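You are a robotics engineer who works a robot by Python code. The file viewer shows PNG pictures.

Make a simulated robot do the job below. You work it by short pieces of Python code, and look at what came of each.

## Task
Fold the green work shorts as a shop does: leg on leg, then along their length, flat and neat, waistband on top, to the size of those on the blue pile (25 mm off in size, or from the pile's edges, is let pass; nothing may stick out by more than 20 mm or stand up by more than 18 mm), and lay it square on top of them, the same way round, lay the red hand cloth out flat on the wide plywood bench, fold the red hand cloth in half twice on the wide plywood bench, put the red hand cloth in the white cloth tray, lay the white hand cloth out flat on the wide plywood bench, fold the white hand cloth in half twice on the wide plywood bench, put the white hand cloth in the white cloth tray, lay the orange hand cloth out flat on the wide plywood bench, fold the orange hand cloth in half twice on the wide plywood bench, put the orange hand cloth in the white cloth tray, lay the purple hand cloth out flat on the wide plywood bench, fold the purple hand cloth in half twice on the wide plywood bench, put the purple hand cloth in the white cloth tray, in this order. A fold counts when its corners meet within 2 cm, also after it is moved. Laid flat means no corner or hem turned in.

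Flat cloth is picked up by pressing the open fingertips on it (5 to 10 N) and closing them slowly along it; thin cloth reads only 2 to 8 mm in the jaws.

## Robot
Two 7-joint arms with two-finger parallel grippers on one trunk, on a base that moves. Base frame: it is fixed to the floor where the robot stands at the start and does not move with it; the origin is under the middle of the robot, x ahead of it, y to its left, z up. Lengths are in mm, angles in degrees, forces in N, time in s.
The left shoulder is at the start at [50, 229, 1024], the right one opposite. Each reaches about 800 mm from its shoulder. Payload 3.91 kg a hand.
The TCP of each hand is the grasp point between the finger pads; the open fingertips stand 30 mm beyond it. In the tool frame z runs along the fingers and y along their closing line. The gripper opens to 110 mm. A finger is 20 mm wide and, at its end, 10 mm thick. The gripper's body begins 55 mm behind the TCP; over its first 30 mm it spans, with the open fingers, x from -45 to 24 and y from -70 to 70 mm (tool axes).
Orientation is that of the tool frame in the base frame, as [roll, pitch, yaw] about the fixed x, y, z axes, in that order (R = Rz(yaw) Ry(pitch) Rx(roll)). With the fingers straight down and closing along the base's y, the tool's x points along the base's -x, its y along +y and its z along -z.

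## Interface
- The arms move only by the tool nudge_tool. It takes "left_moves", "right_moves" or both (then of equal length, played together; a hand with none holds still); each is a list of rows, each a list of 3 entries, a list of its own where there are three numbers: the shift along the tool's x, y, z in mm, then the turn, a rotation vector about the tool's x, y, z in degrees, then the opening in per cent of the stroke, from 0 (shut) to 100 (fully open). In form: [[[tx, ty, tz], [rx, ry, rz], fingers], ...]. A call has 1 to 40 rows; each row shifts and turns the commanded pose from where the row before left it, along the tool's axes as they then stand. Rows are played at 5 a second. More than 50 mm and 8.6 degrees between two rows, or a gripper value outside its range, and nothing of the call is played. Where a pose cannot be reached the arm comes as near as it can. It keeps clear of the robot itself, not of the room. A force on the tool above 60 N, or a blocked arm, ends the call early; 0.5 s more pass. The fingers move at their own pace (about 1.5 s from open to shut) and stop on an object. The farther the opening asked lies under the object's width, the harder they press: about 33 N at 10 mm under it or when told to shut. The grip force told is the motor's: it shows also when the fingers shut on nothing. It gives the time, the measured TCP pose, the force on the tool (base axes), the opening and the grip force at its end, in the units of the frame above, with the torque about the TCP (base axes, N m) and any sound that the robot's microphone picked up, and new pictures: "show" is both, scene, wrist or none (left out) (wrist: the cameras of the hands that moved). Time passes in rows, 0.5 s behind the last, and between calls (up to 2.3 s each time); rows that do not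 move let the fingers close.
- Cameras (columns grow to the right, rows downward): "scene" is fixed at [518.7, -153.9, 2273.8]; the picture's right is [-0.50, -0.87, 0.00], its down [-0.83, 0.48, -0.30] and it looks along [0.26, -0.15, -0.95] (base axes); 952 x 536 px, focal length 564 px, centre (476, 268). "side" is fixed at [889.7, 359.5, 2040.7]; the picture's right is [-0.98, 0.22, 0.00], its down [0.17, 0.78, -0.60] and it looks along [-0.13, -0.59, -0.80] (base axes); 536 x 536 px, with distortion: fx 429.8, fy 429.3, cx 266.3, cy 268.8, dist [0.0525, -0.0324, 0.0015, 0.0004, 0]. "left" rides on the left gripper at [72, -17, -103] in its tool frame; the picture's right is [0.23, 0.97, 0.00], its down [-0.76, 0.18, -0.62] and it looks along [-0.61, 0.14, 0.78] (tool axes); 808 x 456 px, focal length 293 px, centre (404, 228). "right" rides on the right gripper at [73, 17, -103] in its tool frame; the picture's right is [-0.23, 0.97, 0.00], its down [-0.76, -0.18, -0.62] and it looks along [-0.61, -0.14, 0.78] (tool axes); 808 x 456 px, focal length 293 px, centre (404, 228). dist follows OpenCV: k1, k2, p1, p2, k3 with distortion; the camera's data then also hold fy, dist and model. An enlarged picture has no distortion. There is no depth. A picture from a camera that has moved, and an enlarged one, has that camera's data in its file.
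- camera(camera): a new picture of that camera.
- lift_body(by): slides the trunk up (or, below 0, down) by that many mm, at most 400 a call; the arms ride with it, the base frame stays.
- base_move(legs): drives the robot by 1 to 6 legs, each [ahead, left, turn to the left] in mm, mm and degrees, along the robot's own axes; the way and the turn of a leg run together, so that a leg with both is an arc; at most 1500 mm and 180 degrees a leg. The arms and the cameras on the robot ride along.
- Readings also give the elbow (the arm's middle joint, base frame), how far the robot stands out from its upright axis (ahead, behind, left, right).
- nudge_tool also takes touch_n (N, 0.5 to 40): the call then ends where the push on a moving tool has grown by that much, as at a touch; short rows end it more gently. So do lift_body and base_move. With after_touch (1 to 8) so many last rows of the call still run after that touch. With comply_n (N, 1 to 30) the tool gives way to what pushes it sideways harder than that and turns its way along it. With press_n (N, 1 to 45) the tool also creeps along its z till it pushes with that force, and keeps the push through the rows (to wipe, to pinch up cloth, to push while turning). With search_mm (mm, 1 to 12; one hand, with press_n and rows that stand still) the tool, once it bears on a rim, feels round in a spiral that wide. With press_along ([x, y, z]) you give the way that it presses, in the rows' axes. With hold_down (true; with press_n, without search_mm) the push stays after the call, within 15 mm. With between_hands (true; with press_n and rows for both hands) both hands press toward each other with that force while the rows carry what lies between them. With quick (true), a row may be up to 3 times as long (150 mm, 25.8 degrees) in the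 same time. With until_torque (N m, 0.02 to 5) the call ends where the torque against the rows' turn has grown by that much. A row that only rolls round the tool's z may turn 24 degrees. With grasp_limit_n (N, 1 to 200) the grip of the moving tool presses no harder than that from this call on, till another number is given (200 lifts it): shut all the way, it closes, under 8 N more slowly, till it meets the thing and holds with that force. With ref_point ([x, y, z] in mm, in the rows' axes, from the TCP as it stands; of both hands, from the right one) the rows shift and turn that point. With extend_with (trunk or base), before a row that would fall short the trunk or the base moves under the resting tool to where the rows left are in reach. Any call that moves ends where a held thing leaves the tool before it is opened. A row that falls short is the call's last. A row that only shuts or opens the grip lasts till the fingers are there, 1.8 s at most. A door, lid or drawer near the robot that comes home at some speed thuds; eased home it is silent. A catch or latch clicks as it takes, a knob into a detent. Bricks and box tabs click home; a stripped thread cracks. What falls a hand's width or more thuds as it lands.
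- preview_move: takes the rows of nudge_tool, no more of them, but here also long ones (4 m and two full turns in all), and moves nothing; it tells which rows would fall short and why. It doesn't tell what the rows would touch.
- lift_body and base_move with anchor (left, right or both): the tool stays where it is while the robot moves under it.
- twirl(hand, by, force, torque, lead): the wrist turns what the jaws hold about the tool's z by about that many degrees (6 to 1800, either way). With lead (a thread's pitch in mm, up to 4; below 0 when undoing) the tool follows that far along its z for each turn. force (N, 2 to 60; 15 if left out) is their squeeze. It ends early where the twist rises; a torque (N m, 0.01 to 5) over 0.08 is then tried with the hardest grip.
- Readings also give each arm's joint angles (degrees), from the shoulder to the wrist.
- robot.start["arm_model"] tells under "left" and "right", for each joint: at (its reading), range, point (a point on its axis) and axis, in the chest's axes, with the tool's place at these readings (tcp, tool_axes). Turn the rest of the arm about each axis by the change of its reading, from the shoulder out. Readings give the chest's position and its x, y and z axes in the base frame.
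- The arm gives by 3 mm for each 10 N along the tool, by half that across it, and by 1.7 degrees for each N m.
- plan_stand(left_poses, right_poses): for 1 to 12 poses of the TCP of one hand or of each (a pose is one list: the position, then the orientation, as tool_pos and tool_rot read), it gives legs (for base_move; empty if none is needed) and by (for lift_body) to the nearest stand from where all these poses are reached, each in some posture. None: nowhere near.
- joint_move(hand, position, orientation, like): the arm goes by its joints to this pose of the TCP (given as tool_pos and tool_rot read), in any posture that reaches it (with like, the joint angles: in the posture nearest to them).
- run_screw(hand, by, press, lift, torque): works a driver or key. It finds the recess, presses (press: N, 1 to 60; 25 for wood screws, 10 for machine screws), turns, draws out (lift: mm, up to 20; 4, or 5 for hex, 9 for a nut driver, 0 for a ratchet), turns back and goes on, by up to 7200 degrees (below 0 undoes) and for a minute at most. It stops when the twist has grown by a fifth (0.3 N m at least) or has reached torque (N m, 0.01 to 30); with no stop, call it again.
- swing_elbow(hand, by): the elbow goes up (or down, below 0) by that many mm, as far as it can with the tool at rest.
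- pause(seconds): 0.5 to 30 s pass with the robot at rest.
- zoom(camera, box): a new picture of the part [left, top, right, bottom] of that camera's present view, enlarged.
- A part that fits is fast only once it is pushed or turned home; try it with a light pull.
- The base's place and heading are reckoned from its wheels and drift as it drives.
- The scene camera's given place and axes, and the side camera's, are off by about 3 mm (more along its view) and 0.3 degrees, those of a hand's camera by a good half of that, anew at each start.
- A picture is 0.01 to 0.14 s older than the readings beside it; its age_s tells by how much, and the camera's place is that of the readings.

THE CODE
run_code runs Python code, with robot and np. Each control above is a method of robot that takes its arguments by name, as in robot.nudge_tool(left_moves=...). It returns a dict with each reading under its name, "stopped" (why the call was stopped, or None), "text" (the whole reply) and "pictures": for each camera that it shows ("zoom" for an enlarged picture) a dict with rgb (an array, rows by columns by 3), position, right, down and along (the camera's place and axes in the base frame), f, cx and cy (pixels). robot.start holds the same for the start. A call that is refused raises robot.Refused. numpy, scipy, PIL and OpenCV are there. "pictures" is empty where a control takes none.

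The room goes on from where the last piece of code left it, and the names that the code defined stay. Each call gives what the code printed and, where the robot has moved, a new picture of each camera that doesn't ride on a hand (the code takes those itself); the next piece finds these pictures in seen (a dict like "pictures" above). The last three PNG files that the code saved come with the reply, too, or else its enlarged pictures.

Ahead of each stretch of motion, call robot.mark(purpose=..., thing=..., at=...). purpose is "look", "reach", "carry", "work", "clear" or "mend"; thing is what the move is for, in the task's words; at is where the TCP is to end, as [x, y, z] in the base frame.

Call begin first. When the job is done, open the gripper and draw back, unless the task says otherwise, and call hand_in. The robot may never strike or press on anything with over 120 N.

Request:
begin()

```text
The code runs in /workdir/runs/start0.
time: 0.0
left_tool_pos: [485.2, 62.2, 1000.2]
left_tool_rot: [179.8, 0.0, -179.5]
left_contact_force: [0.0, 0.0, 0.0]
left_torque: [0.0, 0.0, 0.0]
left_gripper_width: 110.0
left_grasp_force: 0.1
left_joint angles: [113.8, 19.1, -94.3, 79.3, -68.6, 97.8, -118.7]
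left_elbow: [325.0, 311.2, 1143.0]
right_tool_pos: [371.2, -304.7, 998.9]
right_tool_rot: [-179.9, -0.1, -180.0]
right_contact_force: [0.0, 0.0, 0.0]
right_torque: [0.0, 0.0, 0.0]
right_gripper_width: 110.0
right_grasp_force: 0.0
right_joint angles: [144.6, 63.6, -123.2, 113.2, -63.1, 97.4, -135.5]
right_elbow: [147.2, -499.1, 1141.9]
trunk travel left (down, up): [-244.0, 259.0]
robot x, y, heading: [-0.1, 0.4, -0.2]
stands out: [530.0, 300.0, 370.0, 570.0]
chest position: [-0.1, 0.1, 1023.7]
chest axes: [[1.0, 0.0, 0.0], [0.0, 1.0, 0.0], [0.0, 0.0, 1.0]]
at 0 s; pictures: scene, side
```

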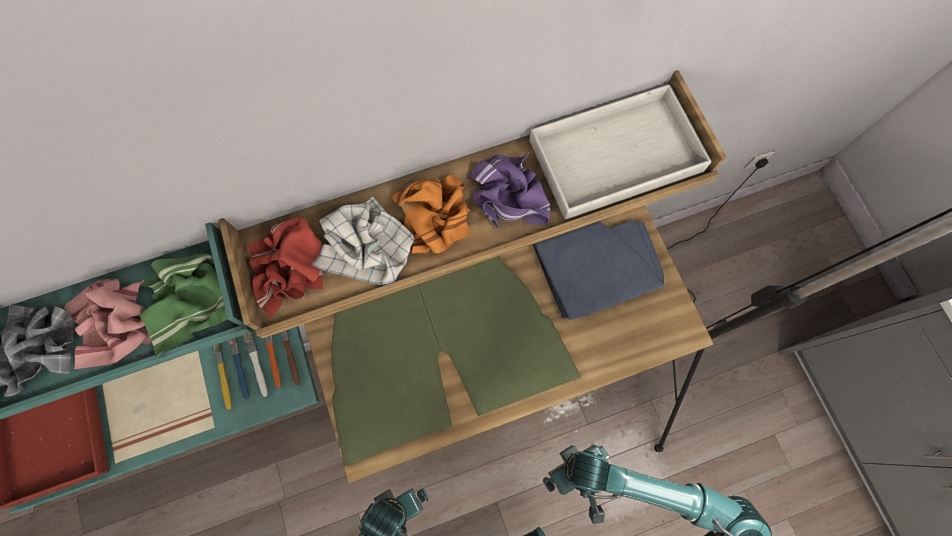

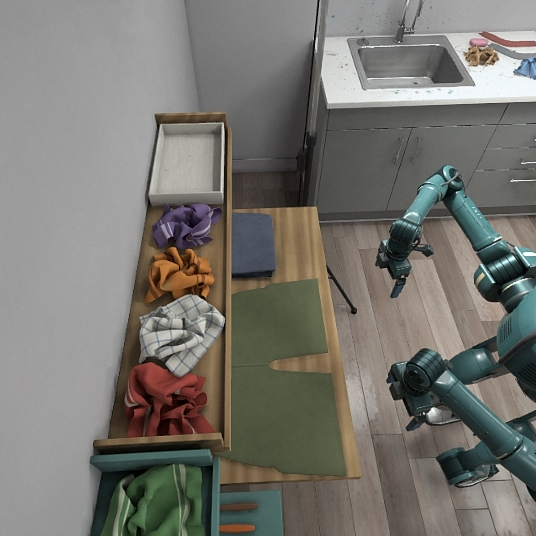

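```python
import numpy as np, cv2, json
from PIL import Image
print(robot.start.keys())
for k,v in robot.start['pictures'].items():
    print(k,{a:(b if a!='rgb' else b.shape) for a,b in v.items()})
print(json.dumps(robot.start['arm_model'],default=lambda o:np.array(o).tolist()))
z=robot.zoom(camera='scene',box=[290,200,730,500])
print(z.keys()); print(z['text'])
p=z['pictures']['zoom']; print({a:(b if a!='rgb' else b.shape) for a,b in p.items()})
Image.fromarray(p['rgb']).save('a.png')
z2=robot.zoom(camera='scene',box=[510,200,700,335])
Image.fromarray(z2['pictures']['zoom']['rgb']).save('b.png')
z3=robot.zoom(camera='side',box=[130,180,400,500])
Image.fromarray(z3['pictures']['zoom']['rgb']).save('c.png')
```

```text
dict_keys(['stopped', 'text', 'time', 'left_tool_pos', 'left_tool_rot', 'left_contact_force', 'left_torque', 'left_gripper_width', 'left_grasp_force', 'left_joint angles', 'left_elbow', 'right_tool_pos', 'right_tool_rot', 'right_contact_force', 'right_torque', 'right_gripper_width', 'right_grasp_force', 'right_joint angles', 'right_elbow', 'trunk travel left (down, up)', 'robot x, y, heading', 'stands out', 'chest position', 'chest axes', 'pictures', 'arm_model'])
scene {'position': array([ 518.7, -153.9, 2273.8]), 'right': array([-0.4996, -0.8663,  0.    ]), 'down': array([-0.8272,  0.4771, -0.2967]), 'along': array([ 0.257 , -0.1482, -0.955 ]), 'f': 563.6, 'cx': 476.0, 'cy': 268.0, 'age_s': 0.046, 'rgb': (536, 952, 3)}
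right {'position': array([ 298.2, -287.6, 1103.3]), 'right': array([ 0.226 ,  0.9742, -0.0023]), 'down': array([ 0.7628, -0.1755,  0.6223]), 'along': array([ 0.6059, -0.1424, -0.7827]), 'f': 292.6, 'cx': 404.0, 'cy': 228.0, 'age_s': 0.039, 'rgb': (456, 808, 3)}
left {'position': array([ 412. ,   44.3, 1102.6]), 'right': array([-0.236 ,  0.9718,  0.0044]), 'down': array([0.7605, 0.1819, 0.6233]), 'along': array([ 0.6049,  0.1504, -0.782 ]), 'f': 292.6, 'cx': 404.0, 'cy': 228.0, 'age_s': 0.042, 'rgb': (456, 808, 3)}
side {'position': array([ 889.7,  359.5, 2040.7]), 'right': array([-0.9758,  0.2185,  0.    ]), 'down': array([ 0.1741,  0.7776, -0.6042]), 'along': array([-0.132 , -0.5896, -0.7968]), 'f': 429.8, 'cx': 266.3, 'cy': 268.8, 'fy': 429.3, 'dist': array([ 0.0525, -0.0324,  0.0015,  0.0004,  0.    ]), 'model': 'radial', 'age_s': 0.023, 'rgb': (536, 536, 3)}
{"left": {"at": [113.78, 19.06, -94.26, 79.33, -68.6, 97.83, -118.67], "range": [[-66.0, 170.0], [-23.0, 147.0], [-147.0, 147.0], [2.0, 144.0], [-164.0, 164.0], [-115.0, 115.0], [-172.0, 172.0]], "point": [[50.0, 164.6, 0.0], [50.0, 229.0, 0.0], [130.4, 259.4, 35.4], [324.7, 311.4, 119.4], [386.8, 238.2, 139.4], [485.2, 61.6, 166.5], [485.2, 61.8, 111.5]], "axis": [[0.0, -1.0, 0.0], [-0.4031, 0.0, 0.9151], [-0.865, -0.3266, -0.381], [0.3799, 0.0702, -0.9224], [-0.4825, 0.8658, -0.1328], [0.8735, 0.4869, 0.0011], [0.0008, -0.0036, 1.0]], "slides": [false, false, false, false, false, false, false], "tcp": [485.1, 62.2, -23.5], "tool_axes": [[-1.0, -0.0081, 0.0007], [-0.0081, 1.0, 0.0036], [-0.0008, 0.0036, -1.0]]}, "right": {"at": [144.61, 63.59, -123.22, 113.21, -63.13, 97.45, -135.53], "range": [[-66.0, 170.0], [-23.0, 147.0], [-147.0, 147.0], [2.0, 144.0], [-164.0, 164.0], [-115.0, 115.0], [-172.0, 172.0]], "point":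 [[50.0, -164.6, 0.0], [50.0, -229.0, 0.0], [74.0, -312.3, 33.7], [147.5, -499.2, 118.3], [227.1, -446.0, 139.5], [371.5, -304.2, 165.4], [371.4, -304.4, 110.4]], "axis": [[0.0, -1.0, 0.0], [0.8153, 0.0, -0.5791], [0.2576, -0.8956, 0.3627], [-0.398, 0.2437, 0.8844], [0.7077, 0.695, 0.127], [-0.7006, 0.7136, -0.0009], [-0.0013, -0.0025, -1.0]], "slides": [false, false, false, false, false, false, false], "tcp": [371.2, -304.7, -24.6], "tool_axes": [[-1.0, -0.0001, 0.0013], [-0.0001, 1.0, -0.0025], [-0.0013, -0.0025, -1.0]]}}
dict_keys(['stopped', 'text', '1.79 times; it has an f, cx and cy of its own', 'pictures'])
1.79 times; it has an f, cx and cy of its own
{'position': array([ 518.7, -153.9, 2273.8]), 'right': array([-0.4996, -0.8663,  0.    ]), 'down': array([-0.8272,  0.4771, -0.2967]), 'along': array([ 0.257 , -0.1482, -0.955 ]), 'f': 1006.9, 'cx': 415.3, 'cy': 121.5, 'age_s': 0.046, 'rgb': (536, 952, 3)}
at 0 s; pictures: a.png, b.png, c.png
```

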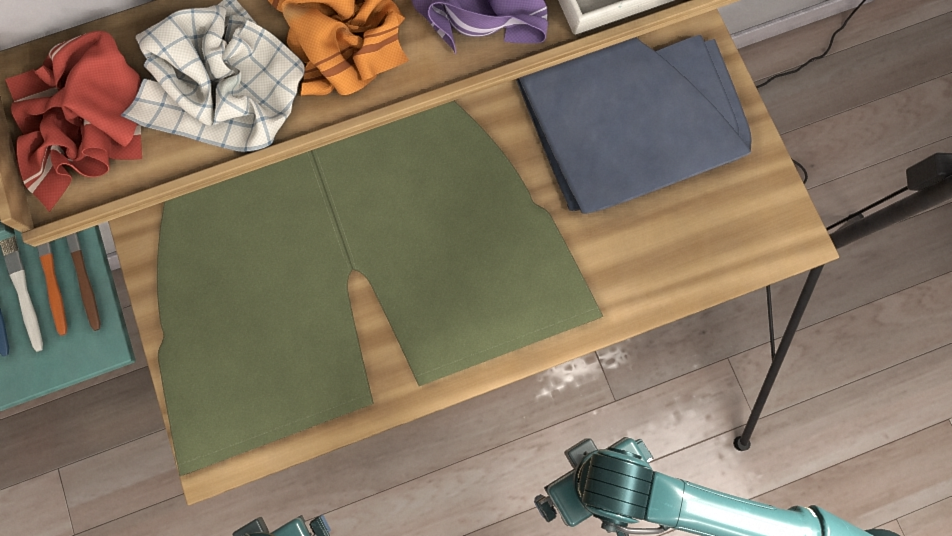

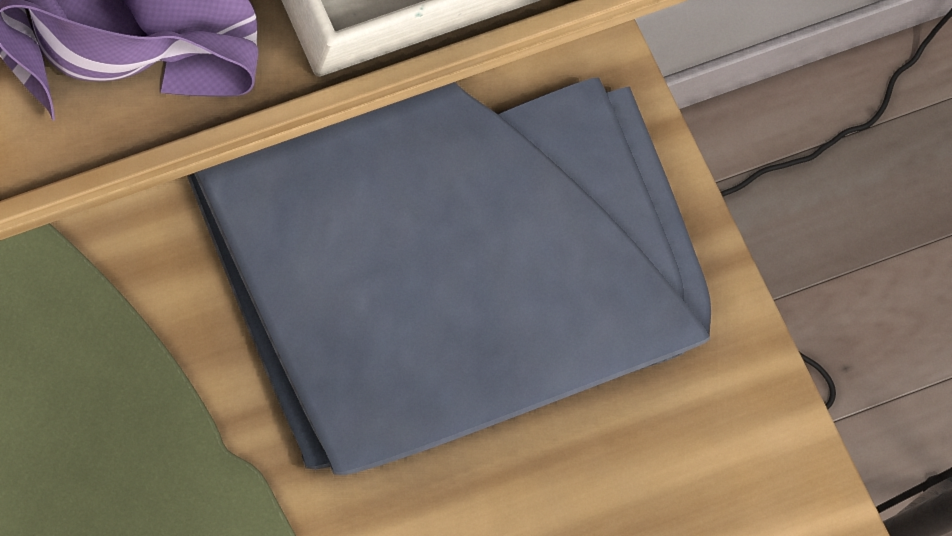

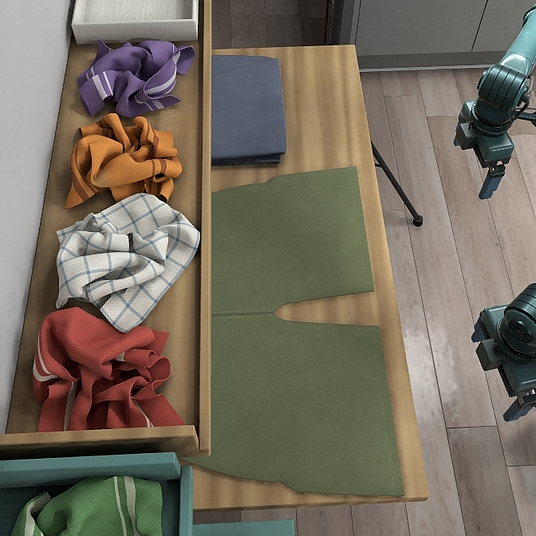

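```python
for c in ['left','right']:
    r=robot.camera(camera=c)
    Image.fromarray(r['pictures'][c]['rgb']).resize((1616,912),Image.LANCZOS).save(c+'.png')
```

```text
at 0 s; pictures: left.png, right.png
```

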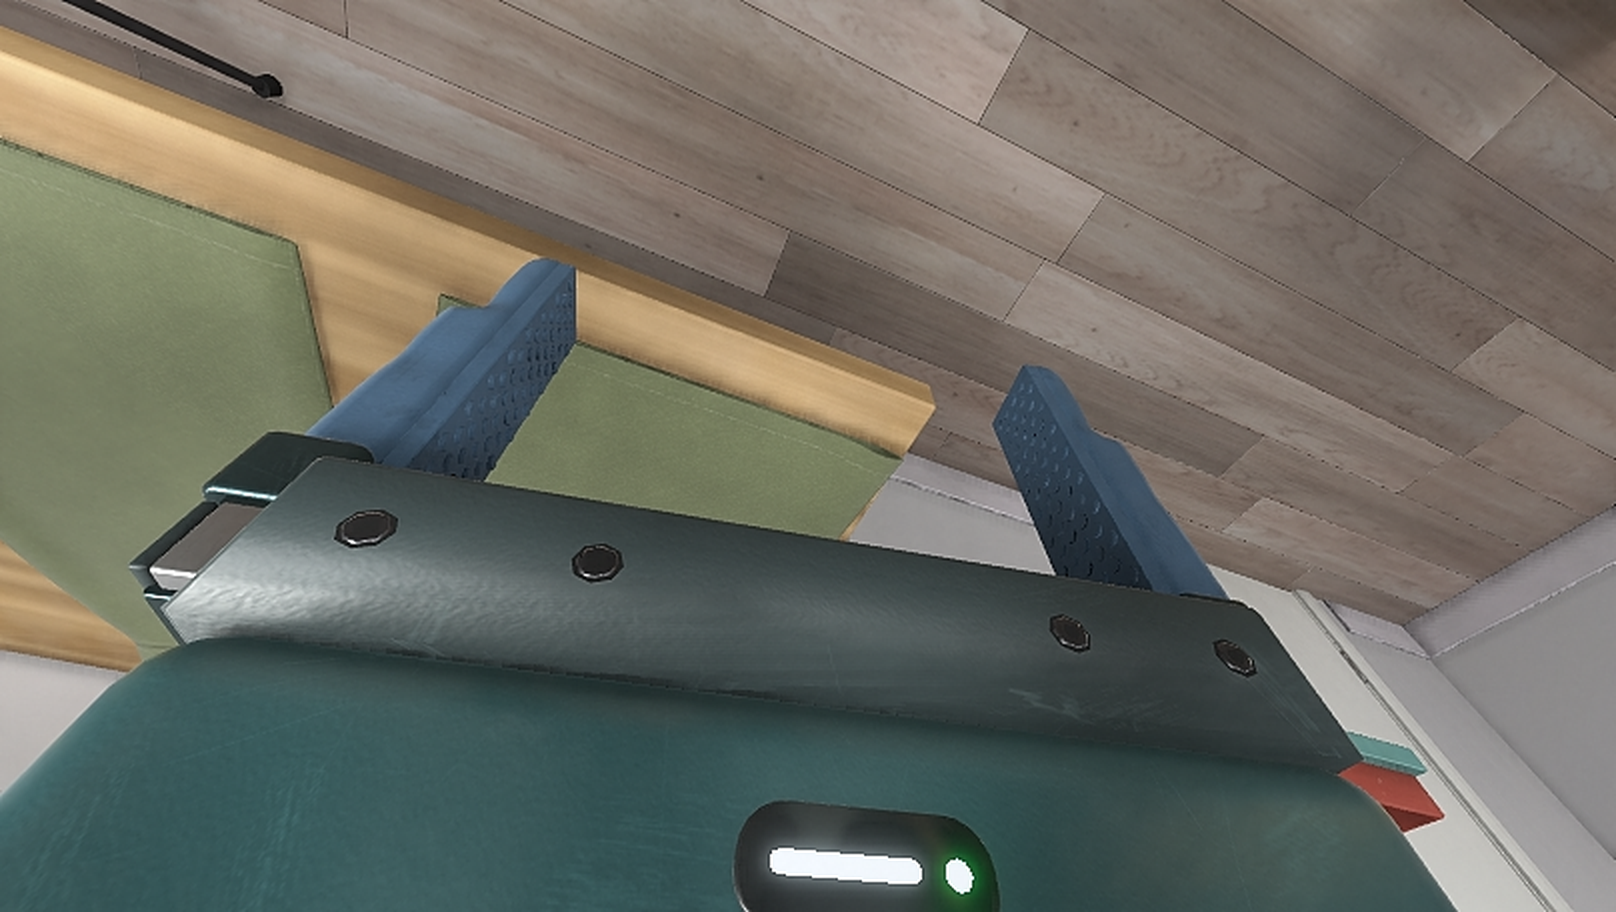

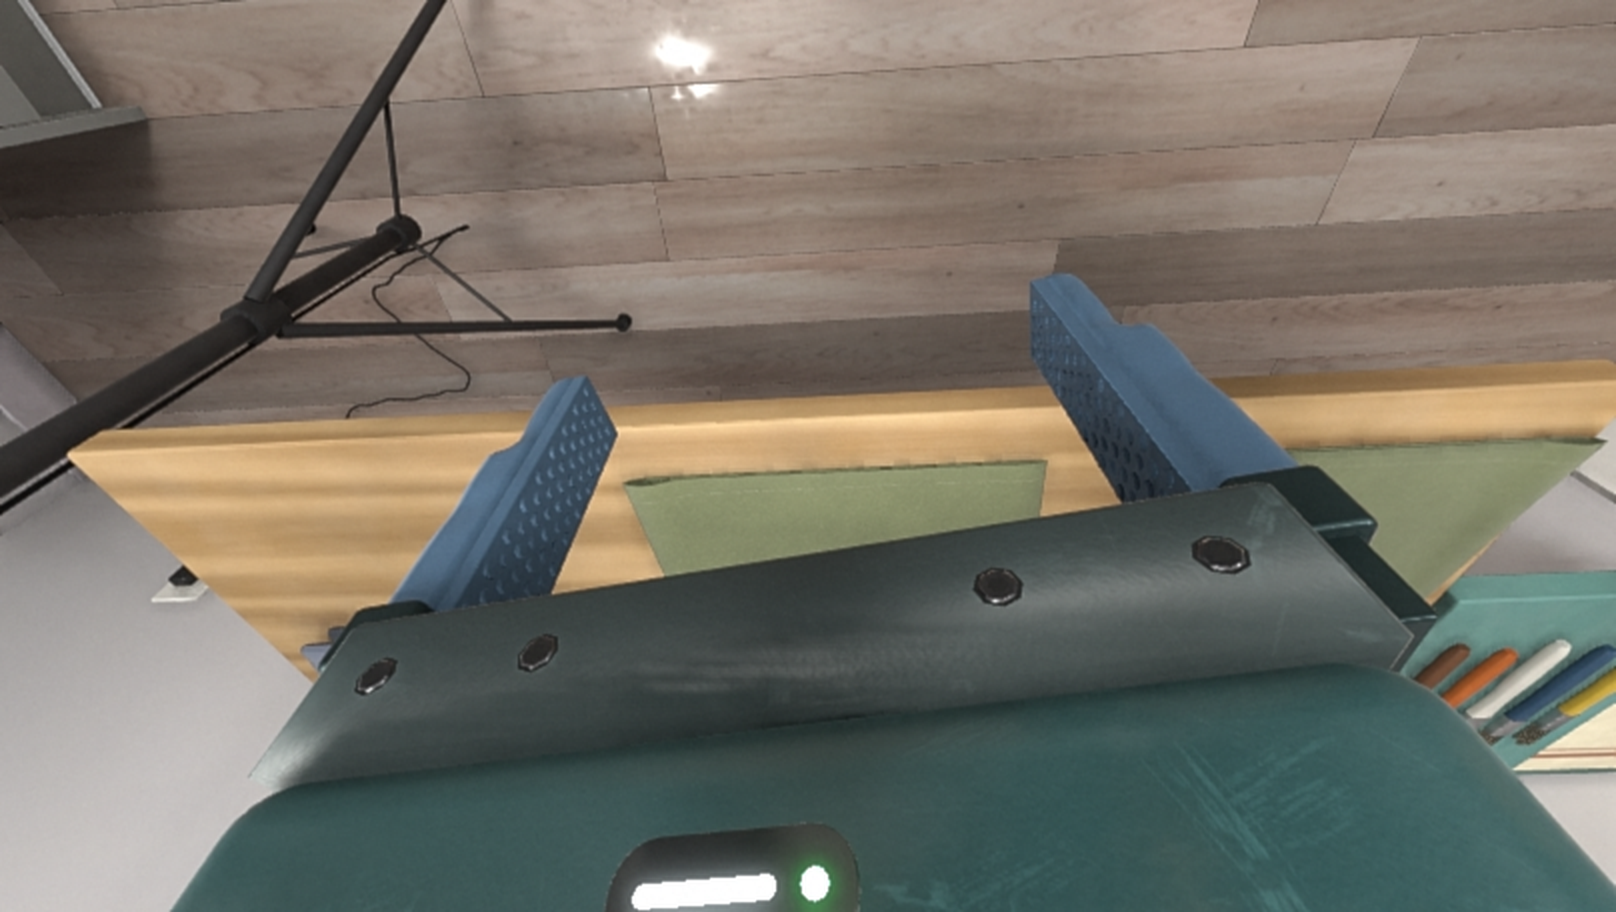

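```python
from scipy.spatial.transform import Rotation as Rot
np.set_printoptions(precision=1,suppress=True,linewidth=160)
def ray(p,u,v):
    fy=p.get('fy',p['f'])
    if 'dist' in p and p['dist'] is not None:
        K=np.array([[p['f'],0,p['cx']],[0,fy,p['cy']],[0,0,1.]])
        x,y=cv2.undistortPoints(np.array([[[u,v]]],float),K,np.array(p['dist'],float))[0,0]
    else:
        x,y=(u-p['cx'])/p['f'],(v-p['cy'])/fy
    d=np.array(p['along'])+x*np.array(p['right'])+y*np.array(p['down'])
    return np.array(p['position'],float),d/np.linalg.norm(d)
def onz(p,u,v,z):
    o,d=ray(p,u,v); return o+d*(z-o[2])/d[2]
def tri(*obs):
    A=np.zeros((3,3));b=np.zeros(3);rs=[]
    for p,u,v in obs:
        o,d=ray(p,u,v);M=np.eye(3)-np.outer(d,d);A+=M;b+=M@o;rs.append((o,M))
    X=np.linalg.solve(A,b)
    return X,[round(float(np.linalg.norm(M@(X-o))),1) for o,M in rs]
def proj(p,X):
    X=np.asarray(X,float)
    d=X-np.array(p['position'])
    zc=d@np.array(p['along']); x=d@np.array(p['right'])/zc; y=d@np.array(p['down'])/zc
    if 'dist' in p and p['dist'] is not None:
        k1,k2,p1,p2,k3=p['dist']; r2=x*x+y*y; s=1+k1*r2+k2*r2*r2+k3*r2**3
        x,y=x*s+2*p1*x*y+p2*(r2+2*x*x), y*s+p1*(r2+2*y*y)+2*p2*x*y
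    return np.stack([p['cx']+p['f']*x,p['cy']+p.get('fy',p['f'])*y],-1)
def zoom(c,box,name=None):
    p=robot.zoom(camera=c,box=[float(b) for b in box])['pictures']['zoom']
    if name: Image.fromarray(p['rgb']).save(name)
    return p
A=z['pictures']['zoom'];B=z2['pictures']['zoom'];C=z3['pictures']['zoom']
S0=robot.start['pictures']['scene'];D0=robot.start['pictures']['side']
L0=robot.start['pictures']['left'];R0=robot.start['pictures']['right']
print('bench FL',tri((A,189,505),(C,428,498),(L0,934/2,407/2)))
print('bench FR',tri((A,838,257),(C,355,45),(R0,70/2,455/2)))
print('crotch',tri((A,356,270),(C,273,313)))
print('L hem out',tri((A,181,475),(C,403,495),(L0,903/2,457/2)))
print('L hem in',tri((A,373,404),(C,380,325),(L0,440/2,295/2)))
print('R hem in',tri((A,419,385),(C,373,291),(L0,296/2,242/2),(R0,1047/2,461/2)))
print('R hem out',tri((A,603,316),(C,357,167),(R0,626/2,484/2)))
print('pile FL',tri((B,337,472),(C,286,152)))
print('pile FR',tri((B,710,336),(C,279,58)))
print('shelf FL',tri((A,27,240),(C,210,453)))
print('shelf FR',tri((S0,717,175),(D0,231,128)))
print('tray FL',tri((S0,568,207),(D0,222,192)))
print('tray FR',tri((S0,711,163),(D0,223,123)))
print('tray BR',tri((S0,669,84),(D0,159,124)))
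print('tray BL',tri((S0,531,129),(D0,149,194)))
```

```text
bench FL (array([591.9, 165.4, 799. ]), [4.4, 0.1, 4.5])
bench FR (array([ 421.2, -814.9,  805.4]), [3.0, 3.7, 2.2])
crotch (array([ 761.1, -193.2,  798. ]), [0.6, 0.6])
L hem out (array([630.5, 155.8, 806.2]), [4.7, 2.1, 6.3])
L hem in (array([ 581.6, -120.9,  804.8]), [2.7, 4.9, 5.5])
R hem in (array([ 572. , -190. ,  800.3]), [2.6, 4.5, 4.6, 1.2])
R hem out (array([ 521.7, -466.5,  811. ]), [3.3, 2.8, 2.3])
pile FL (array([ 661.5, -517.1,  841.2]), [1.9, 1.9])
pile FR (array([ 615.2, -780.6,  843.7]), [1.7, 1.7])
shelf FL (array([ 910.8,  119.8, 1162.5]), [3.9, 3.9])
shelf FR (array([ 734.4, -871.7, 1184.5]), [0.6, 0.6])
tray FL (array([ 818.1, -542.2, 1217.1]), [4.3, 4.3])
tray FR (array([ 758.9, -859.8, 1213.6]), [1.3, 1.3])
tray BR (array([ 960.1, -896.9, 1213.9]), [1.7, 1.7])
tray BL (array([1012.4, -573.6, 1217.4]), [0.2, 0.2])
at 0 s; pictures: none, as the robot has not moved
```

```python
TH=np.radians(-9.9)
O=np.array([591.9,165.4,0.])
EU=np.array([np.cos(TH),np.sin(TH),0]);EV=np.array([-np.sin(TH),np.cos(TH),0]);EZ=np.array([0,0,1.])
def b2w(u,v,z): return O+np.multiply.outer(u,EU)+np.multiply.outer(v,EV)+np.multiply.outer(z,EZ)
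def w2b(X):
    d=np.asarray(X)-O; return np.array([d@EU,d@EV,d@EZ]).T
def ortho(p,z,u0=-50,u1=650,v0=-1050,v1=50,s=1.3,grid=50,name=None,pts=None):
    H=int((u1-u0)*s);W=int((v1-v0)*s)
    uu=u1-(np.arange(H))/s; vv=v1-(np.arange(W))/s
    U,V=np.meshgrid(uu,vv,indexing='ij')
    X=b2w(U,V,np.full_like(U,z))
    px=proj(p,X).astype(np.float32)
    behind=((X-np.array(p['position']))@np.array(p['along']))<=1
    im=cv2.remap(p['rgb'],px[...,0]-0.5,px[...,1]-0.5,cv2.INTER_CUBIC)
    im[behind]=0
    raw=im.copy()
    if grid:
        ov=im.copy()
        for u in np.arange(np.ceil(u0/grid)*grid,u1+1,grid):
            y=int(round((u1-u)*s)); cv2.line(ov,(0,y),(W,y),(255,255,255),1)
        for v in np.arange(np.ceil(v0/grid)*grid,v1+1,grid):
            x=int(round((v1-v)*s)); cv2.line(ov,(x,0),(x,H),(255,255,255),1)
        im=cv2.addWeighted(ov,0.3,im,0.7,0)
        for u in np.arange(np.ceil(u0/grid)*grid,u1+1,grid):
            y=int(round((u1-u)*s)); cv2.putText(im,str(int(u)),(2,y-2),cv2.FONT_HERSHEY_SIMPLEX,0.4,(255,255,0),1)
        for v in np.arange(np.ceil(v0/grid)*grid,v1+1,grid):
            x=int(round((v1-v)*s)); cv2.putText(im,str(int(v)),(x+2,H-4),cv2.FONT_HERSHEY_SIMPLEX,0.4,(255,255,0),1)
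    if pts is not None:
        for (u,v) in pts: cv2.circle(im,(int(round((v1-v)*s)),int(round((u1-u)*s))),4,(255,0,255),1)
    if name: Image.fromarray(im).save(name)
    return raw
ortho(A,803,name='a.png')
ortho(C,803,name='b.png')
SH=zoom('scene',[200,50,740,354])
ortho(SH,1165,u0=250,u1=700,v0=-1100,v1=50,name='c.png');
```

```text
at 0 s; pictures: a.png, b.png, c.png
```

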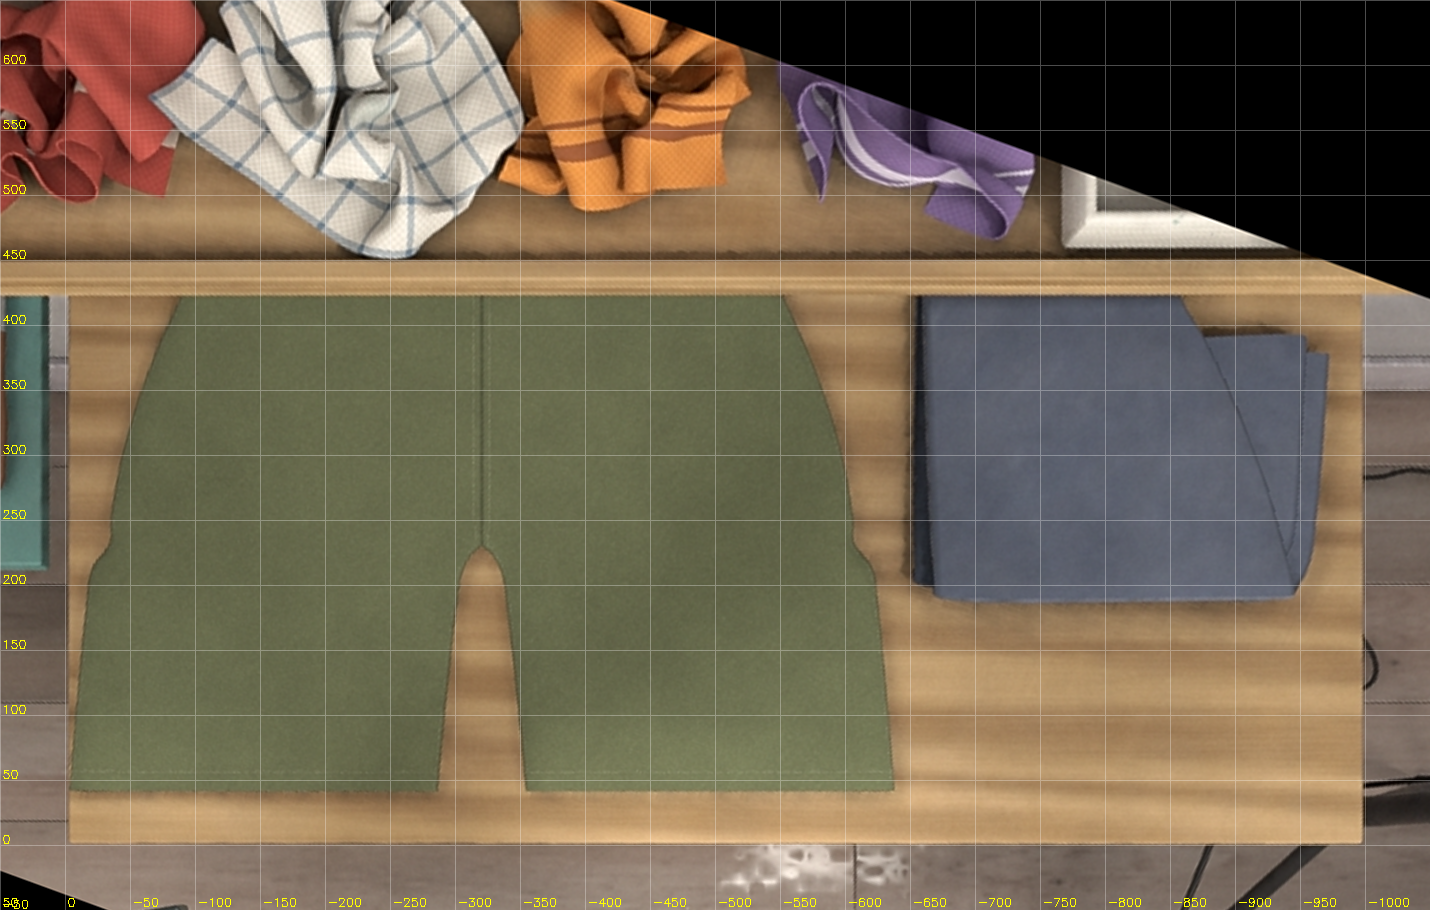

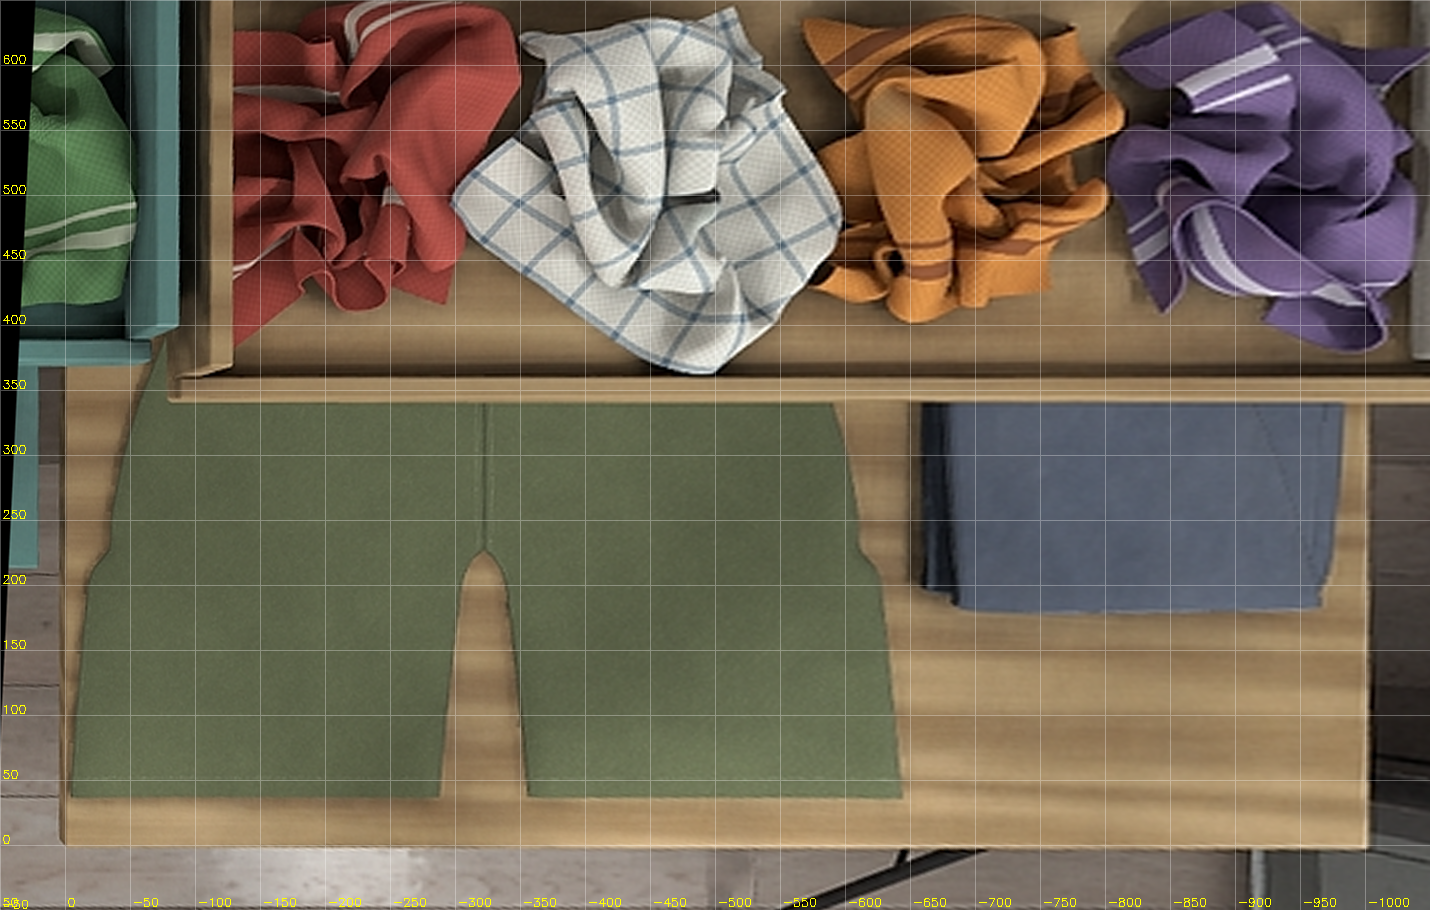

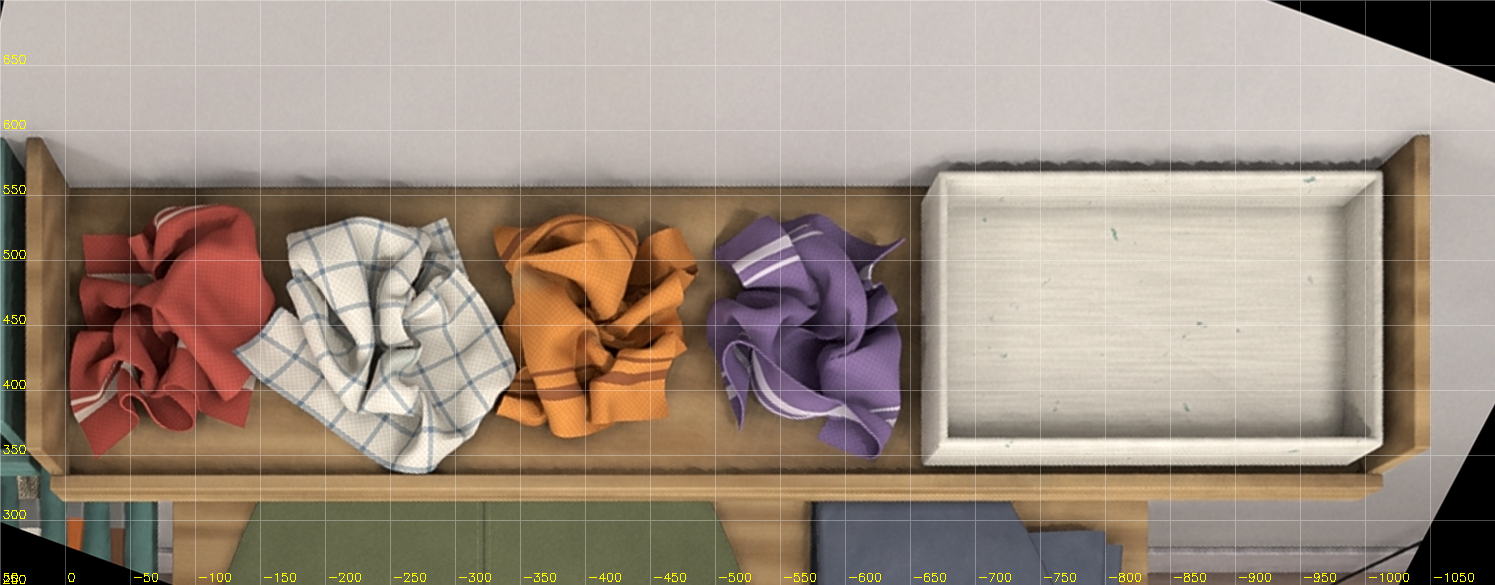

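```python
P1=zoom('side',[350,150,536,336],'a.png')
P2=zoom('side',[360,320,536,496],'b.png')
P3=zoom('scene',[520,410,744,536],'c.png')
print('foot',w2b(tri((S0,659,448),(D0,354,311),(R0,624/2,322/2))[0]))
print('hub',w2b(tri((S0,765,298),(R0,258/2,313/2))[0]))
print('hub low',w2b(onz(R0,403/2,232/2,150)))
print('pole top', w2b(onz(S0,952,225,1500)))
print('robot',w2b([0,0,0]))
```

```text
foot [-113.6 -643.9  759.8]
hub [  140.7 -1523.2   155.2]
hub low [   54.2 -1161.9   150. ]
pole top [   30.3 -1090.8  1500. ]
robot [-554.6 -264.7    0. ]
at 0 s; pictures: a.png, b.png, c.png
```

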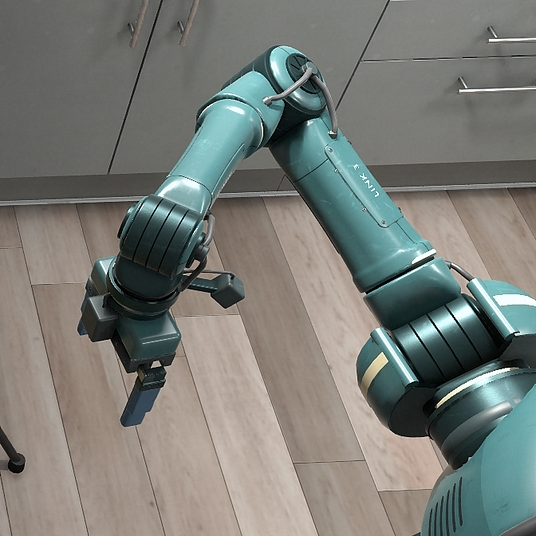

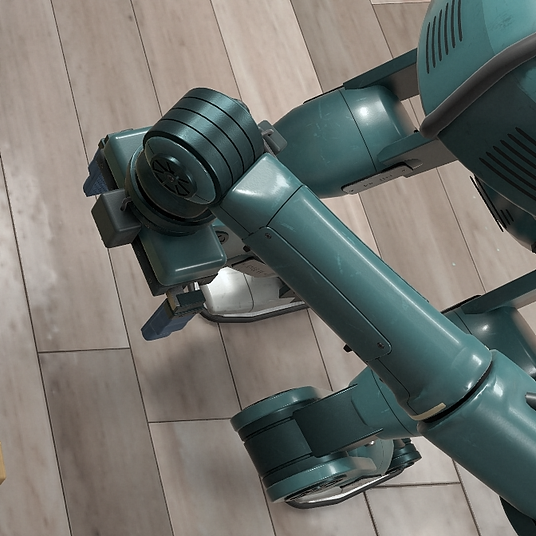

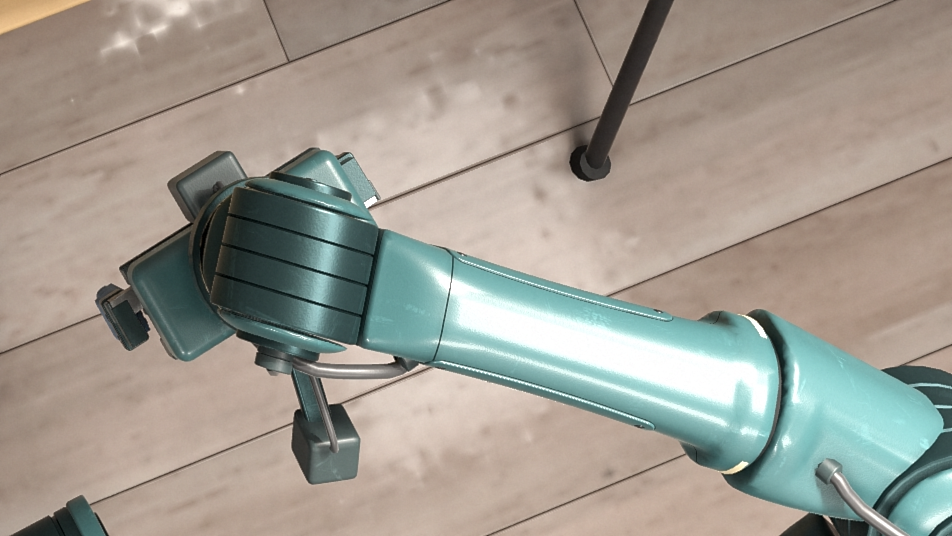

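```python
print(w2b(onz(S0,659,448,15)),w2b(onz(D0,354,311,15)),w2b(onz(R0,312,161,15)))
AM=robot.start['arm_model']
def fk(hand,q):
    m=AM[hand]; T=np.eye(4); pts=[];axs=[]
    for i in range(7):
        p=np.array(m['point'][i]);a=np.array(m['axis'][i]);a=a/np.linalg.norm(a)
        pts.append(T[:3,:3]@p+T[:3,3]);axs.append(T[:3,:3]@a)
        R=Rot.from_rotvec(a*np.radians(q[i]-m['at'][i])).as_matrix()
        M=np.eye(4);M[:3,:3]=R;M[:3,3]=p-R@p;T=T@M
    tcp=T[:3,:3]@np.array(m['tcp'])+T[:3,3]
    Rt=T[:3,:3]@np.array(m['tool_axes']).T
    return tcp,Rt,np.array(pts),np.array(axs)
print(fk('left',AM['left']['at'])[:2])
print(fk('left',[0,0,0,0,0,0,0]))
print(fk('right',[0,0,0,0,0,0,0]))
r=robot.preview_move(left_moves=[[[0,0,0],[0,0,90],100],[[0,0,0],[0,0,90],100]])
print(r)
r=robot.preview_move(left_moves=[[[0,0,0],[0,0,-90],100],[[0,0,0],[0,0,-90],100]])
print(r)
r=robot.preview_move(right_moves=[[[0,0,0],[0,0,90],100],[[0,0,0],[0,0,90],100]])
print(r)
r=robot.preview_move(right_moves=[[[0,0,0],[0,0,-90],100],[[0,0,0],[0,0,-90],100]])
print(r)
```

```text
[-273.8 -977.2   15. ] [-279.9 -978.5   15. ] [ 288.9 -897.6   15. ]
(array([485.1,  62.2, -23.5]), array([[-1., -0., -0.],
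       [-0.,  1.,  0.],
       [ 0.,  0., -1.]]))
(array([  49.9,  229.1, -800. ]), array([[-1., -0., -0.],
       [-0.,  1.,  0.],
       [ 0.,  0., -1.]]), array([[  50. ,  164.6,    0. ],
       [  50. ,  229. ,    0. ],
       [  50. ,  229. ,  -93. ],
       [  70. ,  229.1, -310. ],
       [  50. ,  229.1, -406. ],
       [  49.9,  229.1, -610. ],
       [  49.9,  229.1, -665. ]]), array([[ 0., -1.,  0.],
       [ 1.,  0., -0.],
       [ 0., -0.,  1.],
       [ 0., -1., -0.],
       [ 0., -0.,  1.],
       [ 0., -1., -0.],
       [ 0., -0.,  1.]]))
(array([  50.1, -228.9, -800. ]), array([[-1.,  0.,  0.],
       [ 0.,  1.,  0.],
       [-0.,  0., -1.]]), array([[  50. , -164.6,    0. ],
       [  50. , -229. ,    0. ],
       [  50. , -229. ,  -93. ],
       [  70. , -229. , -310. ],
       [  50. , -229. , -406. ],
       [  50. , -229. , -610. ],
       [  50.1, -229. , -665. ]]), array([[ 0., -1.,  0.],
       [-1.,  0., -0.],
       [ 0.,  0., -1.],
       [-0., -1., -0.],
       [ 0.,  0., -1.],
       [-0., -1., -0.],
       [ 0.,  0., -1.]]))
{'stopped': None, 'text': 'left hand would fall short: row 1, 2 (row 1: joint 6, 7 at its end (1 is at the shoulder); short by 0.0 mm and 33.0 degrees; another posture of the arm reaches the last pose; with extend_with the robot looks for a place from which the rows are in reach)', 'left hand would fall short': 'row 1, 2 (row 1: joint 6, 7 at its end (1 is at the shoulder); short by 0.0 mm and 33.0 degrees; another posture of the arm reaches the last pose; with extend_with the robot looks for a place from which the rows are in reach)', 'pictures': {}}
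{'stopped': None, 'text': 'every row is in reach', 'every row is in reach': '', 'pictures': {}}
{'stopped': None, 'text': 'every row is in reach', 'every row is in reach': '', 'pictures': {}}
{'stopped': None, 'text': 'right hand would fall short: row 1, 2 (row 1: joint 6, 7 at its end (1 is at the shoulder); short by 1.0 mm and 46.0 degrees; another posture of the arm reaches the last pose; with extend_with the robot looks for a place from which the rows are in reach)', 'right hand would fall short': 'row 1, 2 (row 1: joint 6, 7 at its end (1 is at the shoulder); short by 1.0 mm and 46.0 degrees; another posture of the arm reaches the last pose; with extend_with the robot looks for a place from which the rows are in reach)', 'pictures': {}}
at 0 s; pictures: scene, side
```

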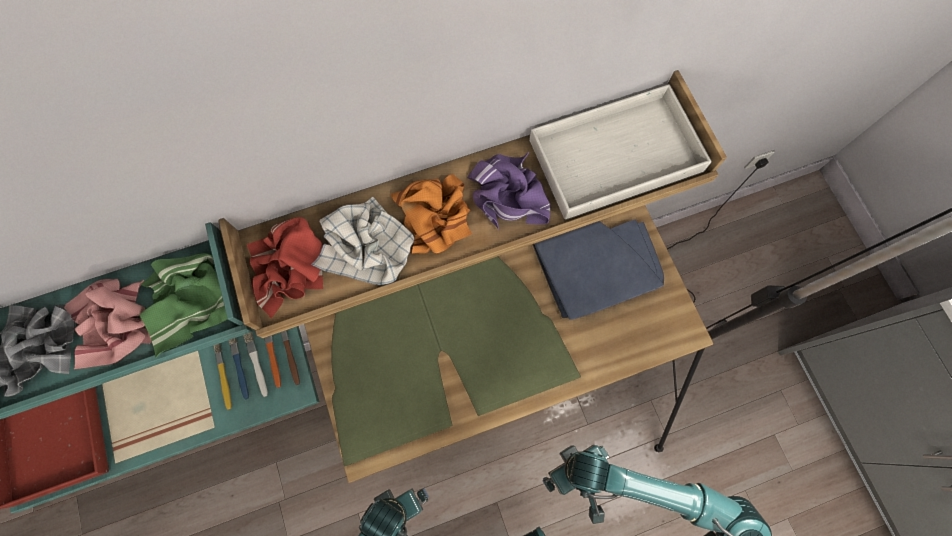

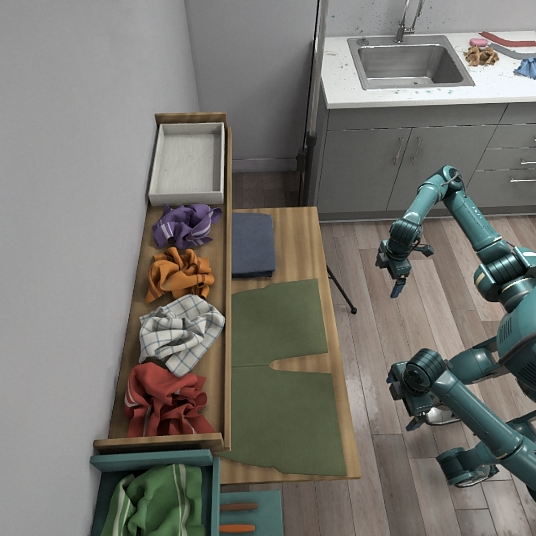

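```python
for nm,px,zs in [('chest front',(420,120),[850,900,950,1000,1050]),('belly',(470,180),[650,700,750,800]),('r knee',(280,130),[350,400,450,500]),('l knee',(235,430),[250,350,400,450,500]),('r foot',(200,315),[0,30])]:
    print(nm,[onz(P2,*px,z_).round().tolist() for z_ in zs])
Q1=zoom('side',[440,250,536,430],'a.png')
Q2=zoom('side',[190,410,270,490],'b.png')
Q3=zoom('scene',[200,260,350,345],'c.png')
```

```text
chest front [[97.0, -44.0, 850.0], [131.0, -27.0, 900.0], [164.0, -10.0, 950.0], [197.0, 7.0, 1000.0], [230.0, 24.0, 1050.0]]
belly [[-52.0, -35.0, 650.0], [-18.0, -21.0, 700.0], [16.0, -6.0, 750.0], [50.0, 8.0, 800.0]]
r knee [[-40.0, -242.0, 350.0], [-12.0, -224.0, 400.0], [15.0, -207.0, 450.0], [43.0, -189.0, 500.0]]
l knee [[154.0, 88.0, 250.0], [195.0, 103.0, 350.0], [216.0, 111.0, 400.0], [236.0, 118.0, 450.0], [257.0, 126.0, 500.0]]
r foot [[29.0, -114.0, 0.0], [42.0, -107.0, 30.0]]
at 0 s; pictures: a.png, b.png, c.png
```

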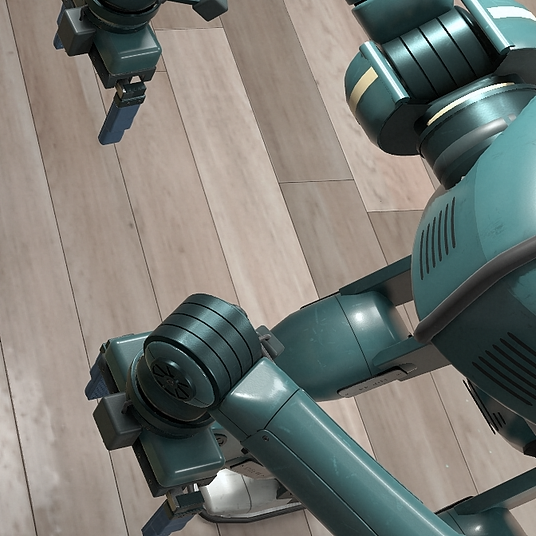

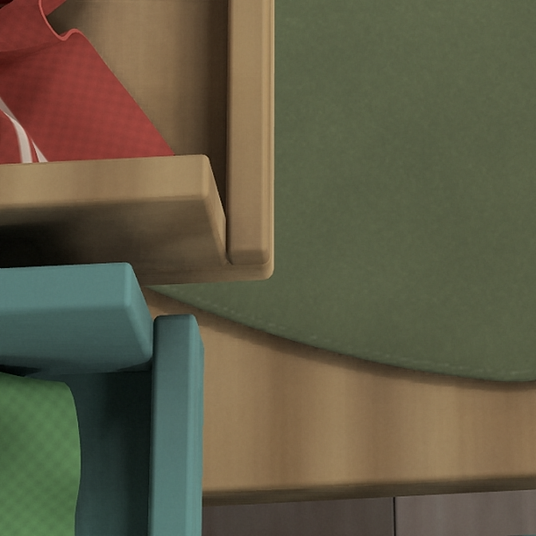

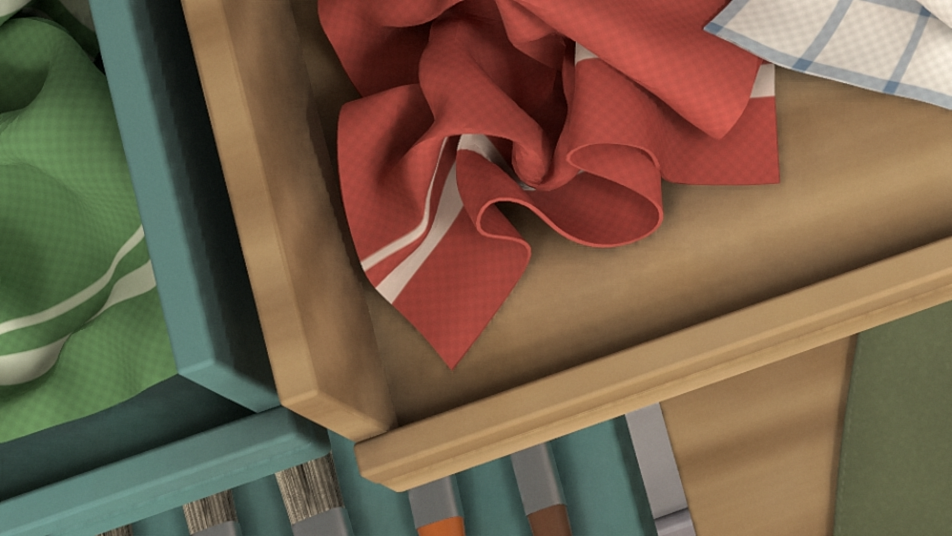

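```python
for nm,a,b in [('lip top FL',(362,472),(270,262)),('lip top BL',(355,443),(229,262)),('bottom FL',(400,492),(273,277)),('side top FR',(317,390),(208,157)),('side top FL',(283,402),(212,196))]:
    X,e=tri((Q3,*a),(Q2,*b));print(nm,w2b(X),e)
SD=zoom('side',[100,340,240,480],'a.png')
SR=zoom('scene',[230,190,440,310],'b.png')

RNG=np.array(AM['left']['range'])
def Rz(a): return Rot.from_euler('z',a,degrees=True).as_matrix()
def Ry(a): return Rot.from_euler('y',a,degrees=True).as_matrix()
def Rx(a): return Rot.from_euler('x',a,degrees=True).as_matrix()
def ik_all(hand,P,R,n=72):
    """P,R in chest frame. returns list of (swivel,q,elbow,wrist)"""
    sg=1 if hand=='left' else -1
    S=np.array([50,229*sg,0.]);W=P-R[:,2]*190;d=np.linalg.norm(W-S)
    a=np.hypot(310,20);b=np.hypot(300,20)
    if d>a+b-1e-3 or d<100: return []
    inner=np.arccos((a*a+b*b-d*d)/(2*a*b))
    q4=np.degrees(np.pi-inner+np.arctan2(20,310)+np.arctan2(20,300))
    R4=Rot.from_rotvec([0,-np.radians(q4),0]).as_matrix()
    e0=np.array([20,0,-310.]);w0=e0+R4@np.array([-20,0,-300.])
    n_=(W-S)/d
    ref=np.array([0,0,-1.]);ref=ref-n_*(ref@n_);ref/=np.linalg.norm(ref)+1e-9
    x0=w0/np.linalg.norm(w0);y0=e0-x0*(e0@x0);y0/=np.linalg.norm(y0);F0=np.stack([x0,y0,np.cross(x0,y0)],1)
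    out=[]
    for sw in np.linspace(-180,180,n,endpoint=False):
        y=Rot.from_rotvec(n_*np.radians(sw*sg)).apply(ref)
        F=np.stack([n_,y,np.cross(n_,y)],1);R3=F@F0.T
        e=Rot.from_matrix(R3).as_euler('YXZ',degrees=True)
        for ee in (e,np.array([e[0]+180,180-e[1],e[2]+180])):
            ee=(ee+180)%360-180
            q123=[-ee[0],ee[1]*sg,ee[2]]
            Rw=(R3@R4).T@R@np.diag([-1,1,-1.])
            w=Rot.from_matrix(Rw).as_euler('ZYZ',degrees=True)
            for ww in (w,np.array([w[0]+180,-w[1],w[2]+180])):
                ww=(ww+180)%360-180
                q=np.array([q123[0],q123[1],q123[2]*sg,q4,ww[0]*sg,-ww[1],ww[2]*sg])
                if np.all(q>=RNG[:,0]) and np.all(q<=RNG[:,1]): out.append((sw,q,S+R3@e0,W))
    return out
import warnings; warnings.filterwarnings('ignore')
for h in ['left','right']:
    t,Rt,_,_=fk(h,AM[h]['at'])
    s=ik_all(h,t,Rt); best=min(s,key=lambda x:np.abs(x[1]-AM[h]['at']).sum()); print(h,best,AM[h]['at'])
```

```text
lip top FL [ 320.9   10.9 1169.5] [2.9, 2.9]
lip top BL [ 331.8   10.6 1168.9] [1.9, 1.9]
bottom FL [ 320.3    8.7 1142.4] [1.3, 1.3]
side top FR [ 332.7   -1.  1229.1] [1.5, 1.5]
side top FL [ 331.8    9.4 1229.7] [2.1, 2.1]
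left (np.float64(100.0), array([ 112.7,   19.1,  -92.6,   79.3,  -69.8,   98.8, -118.3]), array([326.6, 311.6, 114.6]), array([485.3,  61.5, 166.5])) [113.78, 19.06, -94.26, 79.33, -68.6, 97.83, -118.67]
right (np.float64(100.0), array([ 147. ,   62.8, -126.2,  113.2,  -62.4,   96.3, -136.1]), array([ 144.8, -497.5,  124.2]), array([ 371.4, -304.2,  165.4])) [144.61, 63.59, -123.22, 113.21, -63.13, 97.45, -135.53]
at 0 s; pictures: a.png, b.png
```

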